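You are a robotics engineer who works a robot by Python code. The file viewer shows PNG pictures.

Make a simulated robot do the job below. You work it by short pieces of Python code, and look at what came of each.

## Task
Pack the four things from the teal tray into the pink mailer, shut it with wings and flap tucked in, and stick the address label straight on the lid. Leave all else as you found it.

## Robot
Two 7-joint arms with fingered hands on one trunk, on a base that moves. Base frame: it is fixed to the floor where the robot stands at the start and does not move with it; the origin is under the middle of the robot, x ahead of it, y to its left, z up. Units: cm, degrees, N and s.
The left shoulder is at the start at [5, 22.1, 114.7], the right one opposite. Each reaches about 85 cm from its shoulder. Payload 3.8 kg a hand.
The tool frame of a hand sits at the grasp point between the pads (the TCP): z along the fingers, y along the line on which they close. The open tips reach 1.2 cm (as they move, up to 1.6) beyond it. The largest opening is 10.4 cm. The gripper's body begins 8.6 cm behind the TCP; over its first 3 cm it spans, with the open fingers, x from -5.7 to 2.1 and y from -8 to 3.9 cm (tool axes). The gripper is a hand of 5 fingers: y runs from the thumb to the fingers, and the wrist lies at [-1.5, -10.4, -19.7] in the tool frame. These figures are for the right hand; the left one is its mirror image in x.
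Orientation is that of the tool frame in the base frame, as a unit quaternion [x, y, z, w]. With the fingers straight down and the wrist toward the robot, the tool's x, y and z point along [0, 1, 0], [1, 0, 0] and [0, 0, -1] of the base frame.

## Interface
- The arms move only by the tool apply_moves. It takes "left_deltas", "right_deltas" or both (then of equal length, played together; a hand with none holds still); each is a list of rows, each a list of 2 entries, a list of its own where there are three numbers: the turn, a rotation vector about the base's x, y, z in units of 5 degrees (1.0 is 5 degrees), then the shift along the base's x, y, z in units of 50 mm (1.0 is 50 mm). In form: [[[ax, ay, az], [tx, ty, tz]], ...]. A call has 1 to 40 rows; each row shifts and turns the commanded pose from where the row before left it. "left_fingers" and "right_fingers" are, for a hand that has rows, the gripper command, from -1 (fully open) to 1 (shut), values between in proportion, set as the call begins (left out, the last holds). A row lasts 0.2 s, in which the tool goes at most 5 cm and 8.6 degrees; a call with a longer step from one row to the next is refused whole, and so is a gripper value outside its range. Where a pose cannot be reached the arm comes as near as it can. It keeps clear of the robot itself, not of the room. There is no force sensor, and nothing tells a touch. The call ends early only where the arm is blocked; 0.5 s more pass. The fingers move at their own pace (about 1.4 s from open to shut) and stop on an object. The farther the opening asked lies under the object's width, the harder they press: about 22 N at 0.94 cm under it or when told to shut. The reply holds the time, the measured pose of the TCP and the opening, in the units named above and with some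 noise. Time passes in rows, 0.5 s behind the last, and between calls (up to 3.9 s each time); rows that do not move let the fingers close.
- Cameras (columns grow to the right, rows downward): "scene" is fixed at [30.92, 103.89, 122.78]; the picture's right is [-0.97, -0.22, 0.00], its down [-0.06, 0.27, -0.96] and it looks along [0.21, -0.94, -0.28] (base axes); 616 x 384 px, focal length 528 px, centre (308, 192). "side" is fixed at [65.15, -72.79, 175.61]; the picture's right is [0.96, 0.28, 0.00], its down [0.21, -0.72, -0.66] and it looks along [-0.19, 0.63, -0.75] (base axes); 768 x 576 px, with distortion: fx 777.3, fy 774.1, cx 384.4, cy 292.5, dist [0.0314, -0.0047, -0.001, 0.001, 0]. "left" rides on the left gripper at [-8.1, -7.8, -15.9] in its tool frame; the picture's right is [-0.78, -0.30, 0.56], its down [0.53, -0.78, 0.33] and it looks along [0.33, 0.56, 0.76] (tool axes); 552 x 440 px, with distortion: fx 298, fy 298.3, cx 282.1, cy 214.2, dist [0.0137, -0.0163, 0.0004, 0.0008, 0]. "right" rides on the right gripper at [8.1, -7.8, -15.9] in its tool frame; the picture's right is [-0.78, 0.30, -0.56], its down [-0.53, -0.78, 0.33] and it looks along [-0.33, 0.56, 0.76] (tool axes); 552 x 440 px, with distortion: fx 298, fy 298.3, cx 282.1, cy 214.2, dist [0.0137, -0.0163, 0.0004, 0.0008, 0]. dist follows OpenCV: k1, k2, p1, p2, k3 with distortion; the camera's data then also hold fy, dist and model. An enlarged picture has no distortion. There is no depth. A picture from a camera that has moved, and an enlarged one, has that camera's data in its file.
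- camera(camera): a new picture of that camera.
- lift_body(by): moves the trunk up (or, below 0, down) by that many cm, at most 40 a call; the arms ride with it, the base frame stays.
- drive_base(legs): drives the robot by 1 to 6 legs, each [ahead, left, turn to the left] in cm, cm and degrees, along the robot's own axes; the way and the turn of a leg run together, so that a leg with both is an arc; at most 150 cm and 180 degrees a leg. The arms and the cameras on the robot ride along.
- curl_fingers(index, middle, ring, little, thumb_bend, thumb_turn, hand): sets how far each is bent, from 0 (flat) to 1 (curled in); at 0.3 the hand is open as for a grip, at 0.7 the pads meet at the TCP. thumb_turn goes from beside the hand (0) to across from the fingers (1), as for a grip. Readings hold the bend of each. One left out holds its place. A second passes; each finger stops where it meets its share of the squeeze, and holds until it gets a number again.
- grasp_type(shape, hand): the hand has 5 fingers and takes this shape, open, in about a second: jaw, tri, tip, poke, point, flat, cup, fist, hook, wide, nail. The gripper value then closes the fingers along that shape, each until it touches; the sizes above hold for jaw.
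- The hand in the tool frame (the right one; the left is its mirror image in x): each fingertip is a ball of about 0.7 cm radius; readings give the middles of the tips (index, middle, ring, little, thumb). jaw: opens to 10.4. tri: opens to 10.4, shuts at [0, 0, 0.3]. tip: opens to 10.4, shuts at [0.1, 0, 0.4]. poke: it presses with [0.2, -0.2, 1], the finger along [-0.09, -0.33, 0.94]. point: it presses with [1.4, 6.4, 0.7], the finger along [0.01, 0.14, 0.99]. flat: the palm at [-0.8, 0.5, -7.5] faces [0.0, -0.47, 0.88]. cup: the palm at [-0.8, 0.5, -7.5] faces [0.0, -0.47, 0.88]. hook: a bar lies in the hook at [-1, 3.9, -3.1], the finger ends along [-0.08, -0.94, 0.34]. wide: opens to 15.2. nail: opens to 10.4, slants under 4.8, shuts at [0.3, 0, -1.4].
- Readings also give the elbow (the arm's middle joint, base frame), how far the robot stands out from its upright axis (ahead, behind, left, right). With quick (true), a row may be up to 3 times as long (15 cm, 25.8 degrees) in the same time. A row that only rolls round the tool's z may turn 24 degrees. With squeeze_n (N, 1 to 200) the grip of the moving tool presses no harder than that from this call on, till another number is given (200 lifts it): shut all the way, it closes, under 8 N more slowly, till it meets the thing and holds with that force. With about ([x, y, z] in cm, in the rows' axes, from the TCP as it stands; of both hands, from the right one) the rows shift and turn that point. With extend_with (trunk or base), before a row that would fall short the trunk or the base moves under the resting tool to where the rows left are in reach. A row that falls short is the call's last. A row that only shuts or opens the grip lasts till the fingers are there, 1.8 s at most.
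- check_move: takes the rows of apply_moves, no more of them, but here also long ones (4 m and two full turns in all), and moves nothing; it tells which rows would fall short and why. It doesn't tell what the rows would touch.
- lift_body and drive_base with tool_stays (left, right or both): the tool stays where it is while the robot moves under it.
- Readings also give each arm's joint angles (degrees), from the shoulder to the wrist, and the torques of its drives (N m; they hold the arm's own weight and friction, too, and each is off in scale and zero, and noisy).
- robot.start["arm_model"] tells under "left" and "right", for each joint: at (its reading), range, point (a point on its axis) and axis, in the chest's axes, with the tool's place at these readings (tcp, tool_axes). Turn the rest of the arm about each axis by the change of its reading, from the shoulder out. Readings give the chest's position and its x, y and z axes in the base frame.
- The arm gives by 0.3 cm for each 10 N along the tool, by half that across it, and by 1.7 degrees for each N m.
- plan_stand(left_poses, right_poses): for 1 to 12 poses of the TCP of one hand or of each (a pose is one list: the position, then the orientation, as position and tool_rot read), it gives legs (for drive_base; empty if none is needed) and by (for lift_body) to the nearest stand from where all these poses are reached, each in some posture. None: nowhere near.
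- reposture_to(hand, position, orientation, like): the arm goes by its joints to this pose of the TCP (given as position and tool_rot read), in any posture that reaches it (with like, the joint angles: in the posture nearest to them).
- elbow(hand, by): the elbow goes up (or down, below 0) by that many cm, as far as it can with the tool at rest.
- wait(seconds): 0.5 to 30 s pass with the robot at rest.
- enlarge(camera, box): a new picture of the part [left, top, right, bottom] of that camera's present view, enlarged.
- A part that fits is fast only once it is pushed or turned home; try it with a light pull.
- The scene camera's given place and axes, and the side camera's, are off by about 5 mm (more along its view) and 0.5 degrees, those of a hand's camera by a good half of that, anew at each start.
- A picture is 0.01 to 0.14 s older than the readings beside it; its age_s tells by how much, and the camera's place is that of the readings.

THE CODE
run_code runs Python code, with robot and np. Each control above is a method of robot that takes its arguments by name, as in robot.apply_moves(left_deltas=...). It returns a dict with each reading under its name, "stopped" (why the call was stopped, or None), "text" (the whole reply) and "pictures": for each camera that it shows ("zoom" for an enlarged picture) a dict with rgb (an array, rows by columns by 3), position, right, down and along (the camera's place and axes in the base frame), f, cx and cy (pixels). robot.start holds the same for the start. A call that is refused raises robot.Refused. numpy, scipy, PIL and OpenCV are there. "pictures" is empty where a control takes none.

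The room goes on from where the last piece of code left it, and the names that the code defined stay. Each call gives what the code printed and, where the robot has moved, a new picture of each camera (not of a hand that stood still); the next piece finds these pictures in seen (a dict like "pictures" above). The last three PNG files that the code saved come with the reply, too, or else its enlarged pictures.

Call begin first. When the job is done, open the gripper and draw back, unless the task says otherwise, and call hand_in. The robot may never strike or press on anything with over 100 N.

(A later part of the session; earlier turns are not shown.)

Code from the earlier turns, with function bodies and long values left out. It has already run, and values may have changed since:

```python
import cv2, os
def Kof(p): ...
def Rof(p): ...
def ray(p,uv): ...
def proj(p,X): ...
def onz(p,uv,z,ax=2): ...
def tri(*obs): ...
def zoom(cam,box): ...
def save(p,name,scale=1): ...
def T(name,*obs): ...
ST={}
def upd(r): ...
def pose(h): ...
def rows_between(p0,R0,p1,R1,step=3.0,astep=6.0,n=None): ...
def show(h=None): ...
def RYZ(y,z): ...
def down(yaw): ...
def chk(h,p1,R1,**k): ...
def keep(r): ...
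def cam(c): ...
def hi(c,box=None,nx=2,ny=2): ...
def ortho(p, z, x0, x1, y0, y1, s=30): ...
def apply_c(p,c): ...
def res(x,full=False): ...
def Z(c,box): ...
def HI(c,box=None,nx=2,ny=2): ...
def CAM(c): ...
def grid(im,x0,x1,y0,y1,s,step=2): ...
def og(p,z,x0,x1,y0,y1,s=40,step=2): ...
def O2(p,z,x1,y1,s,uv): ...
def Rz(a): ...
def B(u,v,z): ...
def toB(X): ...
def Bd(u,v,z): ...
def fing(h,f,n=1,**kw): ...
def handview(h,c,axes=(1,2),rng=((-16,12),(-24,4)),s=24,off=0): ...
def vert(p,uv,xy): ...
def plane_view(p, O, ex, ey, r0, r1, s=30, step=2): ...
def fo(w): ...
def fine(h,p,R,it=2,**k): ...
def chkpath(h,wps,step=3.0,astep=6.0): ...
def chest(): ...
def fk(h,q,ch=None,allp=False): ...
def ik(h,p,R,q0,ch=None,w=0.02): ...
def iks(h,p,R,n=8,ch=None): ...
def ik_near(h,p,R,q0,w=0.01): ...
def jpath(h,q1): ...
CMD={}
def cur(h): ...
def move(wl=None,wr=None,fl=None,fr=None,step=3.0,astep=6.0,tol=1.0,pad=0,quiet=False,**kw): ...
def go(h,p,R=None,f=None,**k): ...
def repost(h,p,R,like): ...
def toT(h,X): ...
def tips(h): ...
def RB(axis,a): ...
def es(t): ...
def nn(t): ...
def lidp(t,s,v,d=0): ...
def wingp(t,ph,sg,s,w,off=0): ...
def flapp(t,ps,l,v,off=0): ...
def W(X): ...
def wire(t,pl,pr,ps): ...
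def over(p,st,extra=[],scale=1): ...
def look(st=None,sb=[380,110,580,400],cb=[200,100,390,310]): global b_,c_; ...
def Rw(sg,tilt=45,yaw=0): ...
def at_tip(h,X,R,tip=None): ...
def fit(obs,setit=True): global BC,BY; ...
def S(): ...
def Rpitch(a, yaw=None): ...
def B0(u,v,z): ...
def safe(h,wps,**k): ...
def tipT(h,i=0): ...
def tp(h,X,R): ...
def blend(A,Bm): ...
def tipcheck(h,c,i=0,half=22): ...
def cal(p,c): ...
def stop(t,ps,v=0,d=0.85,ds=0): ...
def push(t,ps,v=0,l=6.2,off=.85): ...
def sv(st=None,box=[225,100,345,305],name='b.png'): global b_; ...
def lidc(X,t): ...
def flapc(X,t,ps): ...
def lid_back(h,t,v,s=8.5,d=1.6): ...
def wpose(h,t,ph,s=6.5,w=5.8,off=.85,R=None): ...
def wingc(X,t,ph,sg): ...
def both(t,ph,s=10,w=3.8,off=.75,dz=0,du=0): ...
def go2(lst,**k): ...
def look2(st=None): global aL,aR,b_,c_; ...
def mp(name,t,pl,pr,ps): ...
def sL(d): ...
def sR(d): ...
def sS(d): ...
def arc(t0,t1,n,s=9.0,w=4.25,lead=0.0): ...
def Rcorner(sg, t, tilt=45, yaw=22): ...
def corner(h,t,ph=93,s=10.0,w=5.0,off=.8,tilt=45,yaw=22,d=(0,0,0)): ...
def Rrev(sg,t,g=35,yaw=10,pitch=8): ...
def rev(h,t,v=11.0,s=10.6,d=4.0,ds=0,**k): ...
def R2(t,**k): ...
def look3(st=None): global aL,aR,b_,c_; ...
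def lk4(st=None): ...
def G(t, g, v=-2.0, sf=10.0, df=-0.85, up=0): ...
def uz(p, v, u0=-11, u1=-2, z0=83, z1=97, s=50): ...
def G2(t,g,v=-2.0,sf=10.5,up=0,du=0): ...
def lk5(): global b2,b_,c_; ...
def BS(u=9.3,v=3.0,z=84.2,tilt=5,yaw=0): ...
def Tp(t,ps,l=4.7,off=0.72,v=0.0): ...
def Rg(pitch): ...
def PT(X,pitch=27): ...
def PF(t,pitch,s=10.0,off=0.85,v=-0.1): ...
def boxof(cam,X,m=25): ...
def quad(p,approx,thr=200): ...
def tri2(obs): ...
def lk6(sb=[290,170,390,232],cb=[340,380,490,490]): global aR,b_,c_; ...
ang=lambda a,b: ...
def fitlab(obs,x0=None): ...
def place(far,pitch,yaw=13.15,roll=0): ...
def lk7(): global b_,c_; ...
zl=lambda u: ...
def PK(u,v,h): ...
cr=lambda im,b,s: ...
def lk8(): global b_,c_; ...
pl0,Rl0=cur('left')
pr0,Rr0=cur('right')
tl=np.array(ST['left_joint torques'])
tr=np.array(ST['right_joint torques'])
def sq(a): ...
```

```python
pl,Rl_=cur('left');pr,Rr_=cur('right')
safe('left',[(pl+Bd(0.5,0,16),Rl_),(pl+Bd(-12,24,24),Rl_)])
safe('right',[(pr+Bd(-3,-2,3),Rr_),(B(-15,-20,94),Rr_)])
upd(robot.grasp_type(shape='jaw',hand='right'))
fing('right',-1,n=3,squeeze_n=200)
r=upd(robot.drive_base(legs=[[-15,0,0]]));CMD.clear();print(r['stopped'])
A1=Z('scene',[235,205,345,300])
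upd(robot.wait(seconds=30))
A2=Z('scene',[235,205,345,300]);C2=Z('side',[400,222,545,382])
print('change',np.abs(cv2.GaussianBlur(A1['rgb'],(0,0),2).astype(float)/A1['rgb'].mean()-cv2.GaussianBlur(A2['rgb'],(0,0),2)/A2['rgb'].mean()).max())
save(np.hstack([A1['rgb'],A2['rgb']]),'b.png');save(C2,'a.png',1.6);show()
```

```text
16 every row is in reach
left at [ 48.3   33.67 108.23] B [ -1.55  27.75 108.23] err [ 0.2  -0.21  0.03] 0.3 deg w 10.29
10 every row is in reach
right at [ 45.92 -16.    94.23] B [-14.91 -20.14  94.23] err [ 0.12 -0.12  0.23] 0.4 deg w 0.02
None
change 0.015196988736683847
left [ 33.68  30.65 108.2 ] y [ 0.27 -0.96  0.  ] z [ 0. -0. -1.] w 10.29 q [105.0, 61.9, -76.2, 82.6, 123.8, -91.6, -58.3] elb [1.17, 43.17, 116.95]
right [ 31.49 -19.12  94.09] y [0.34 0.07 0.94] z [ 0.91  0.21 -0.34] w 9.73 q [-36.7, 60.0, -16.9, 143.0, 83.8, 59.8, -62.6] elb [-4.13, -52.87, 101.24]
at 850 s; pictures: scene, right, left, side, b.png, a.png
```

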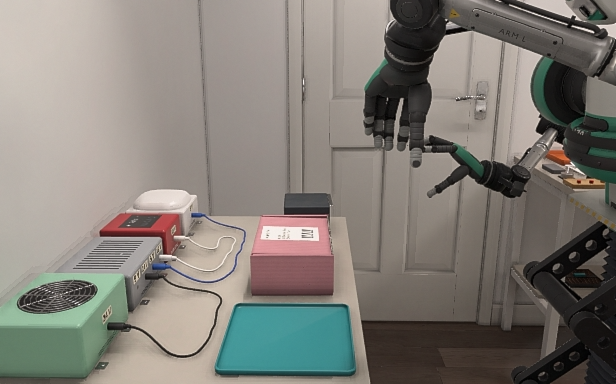

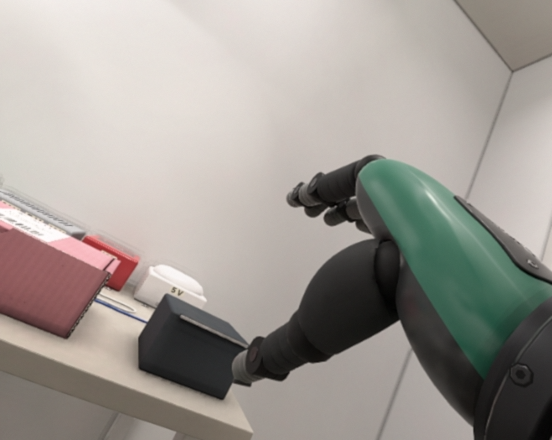

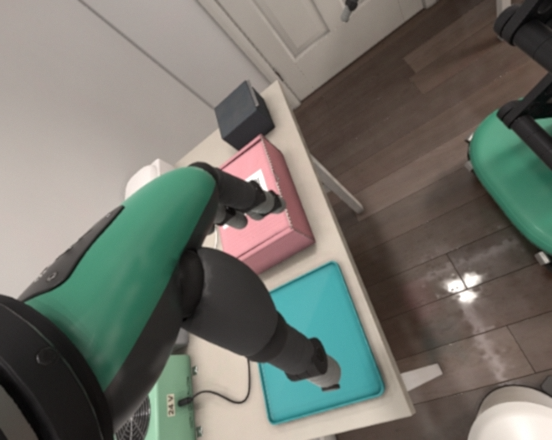

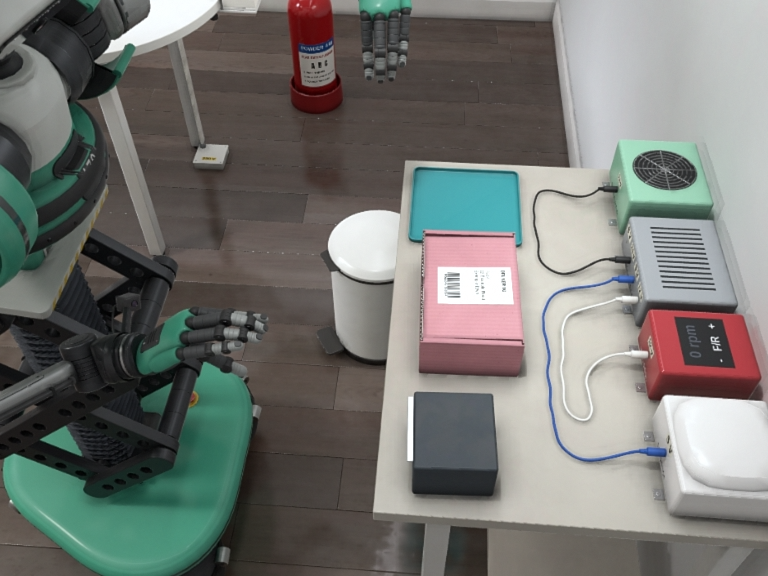

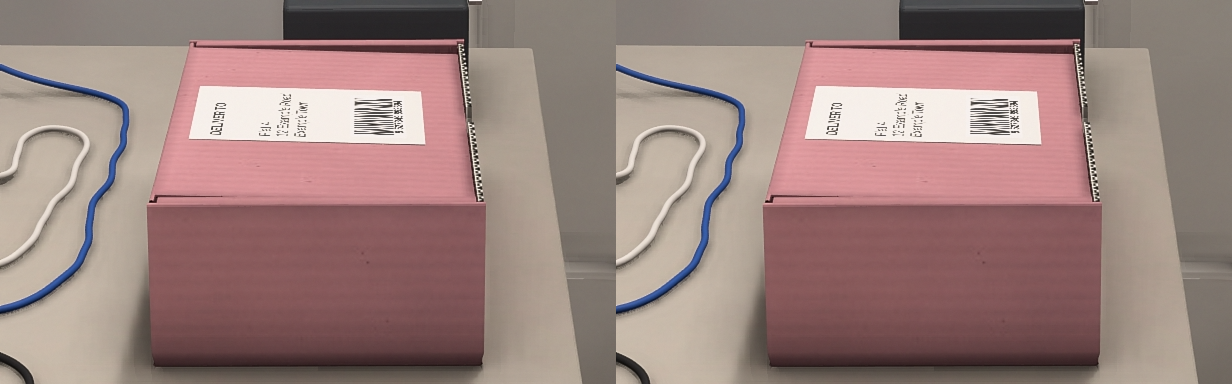

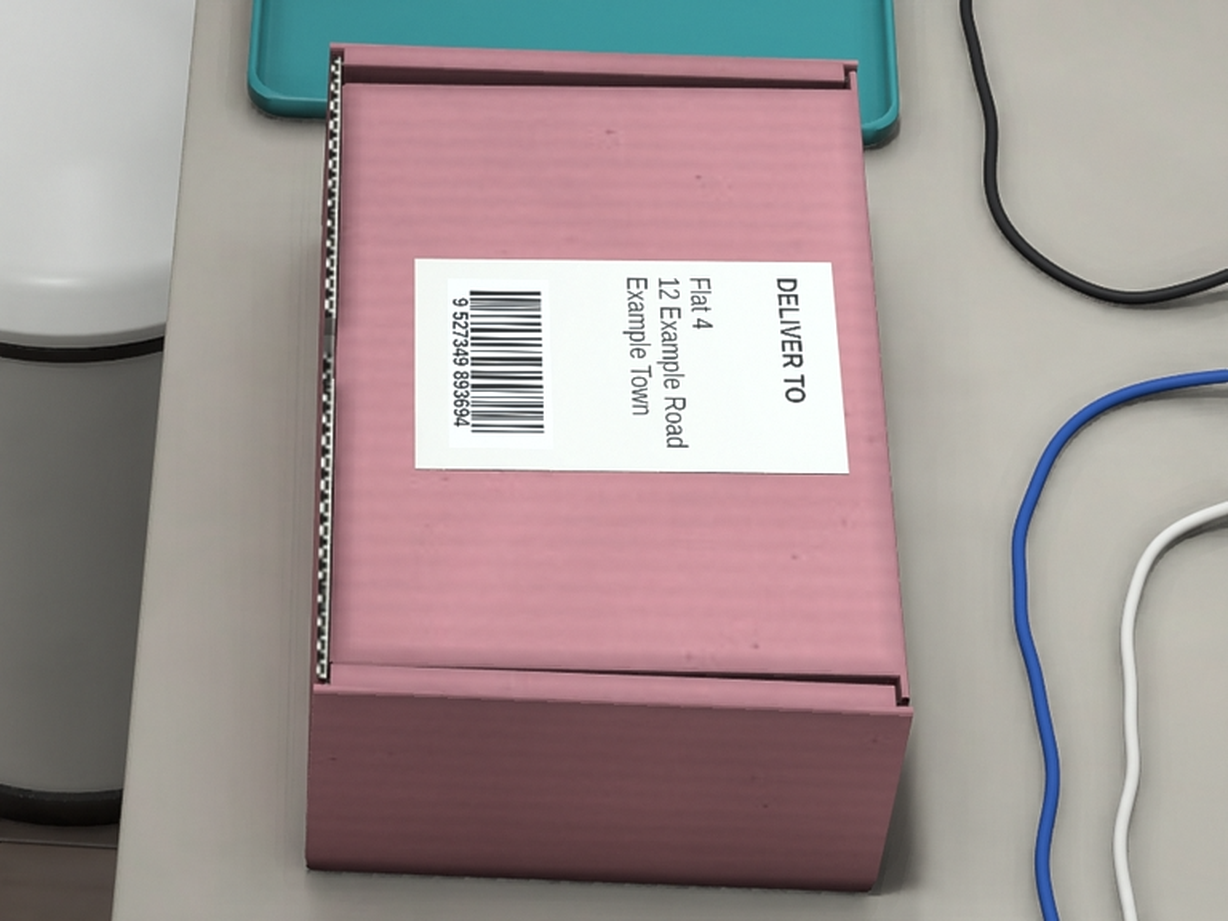

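Request:
hand_in()

```text
Handed in.
```

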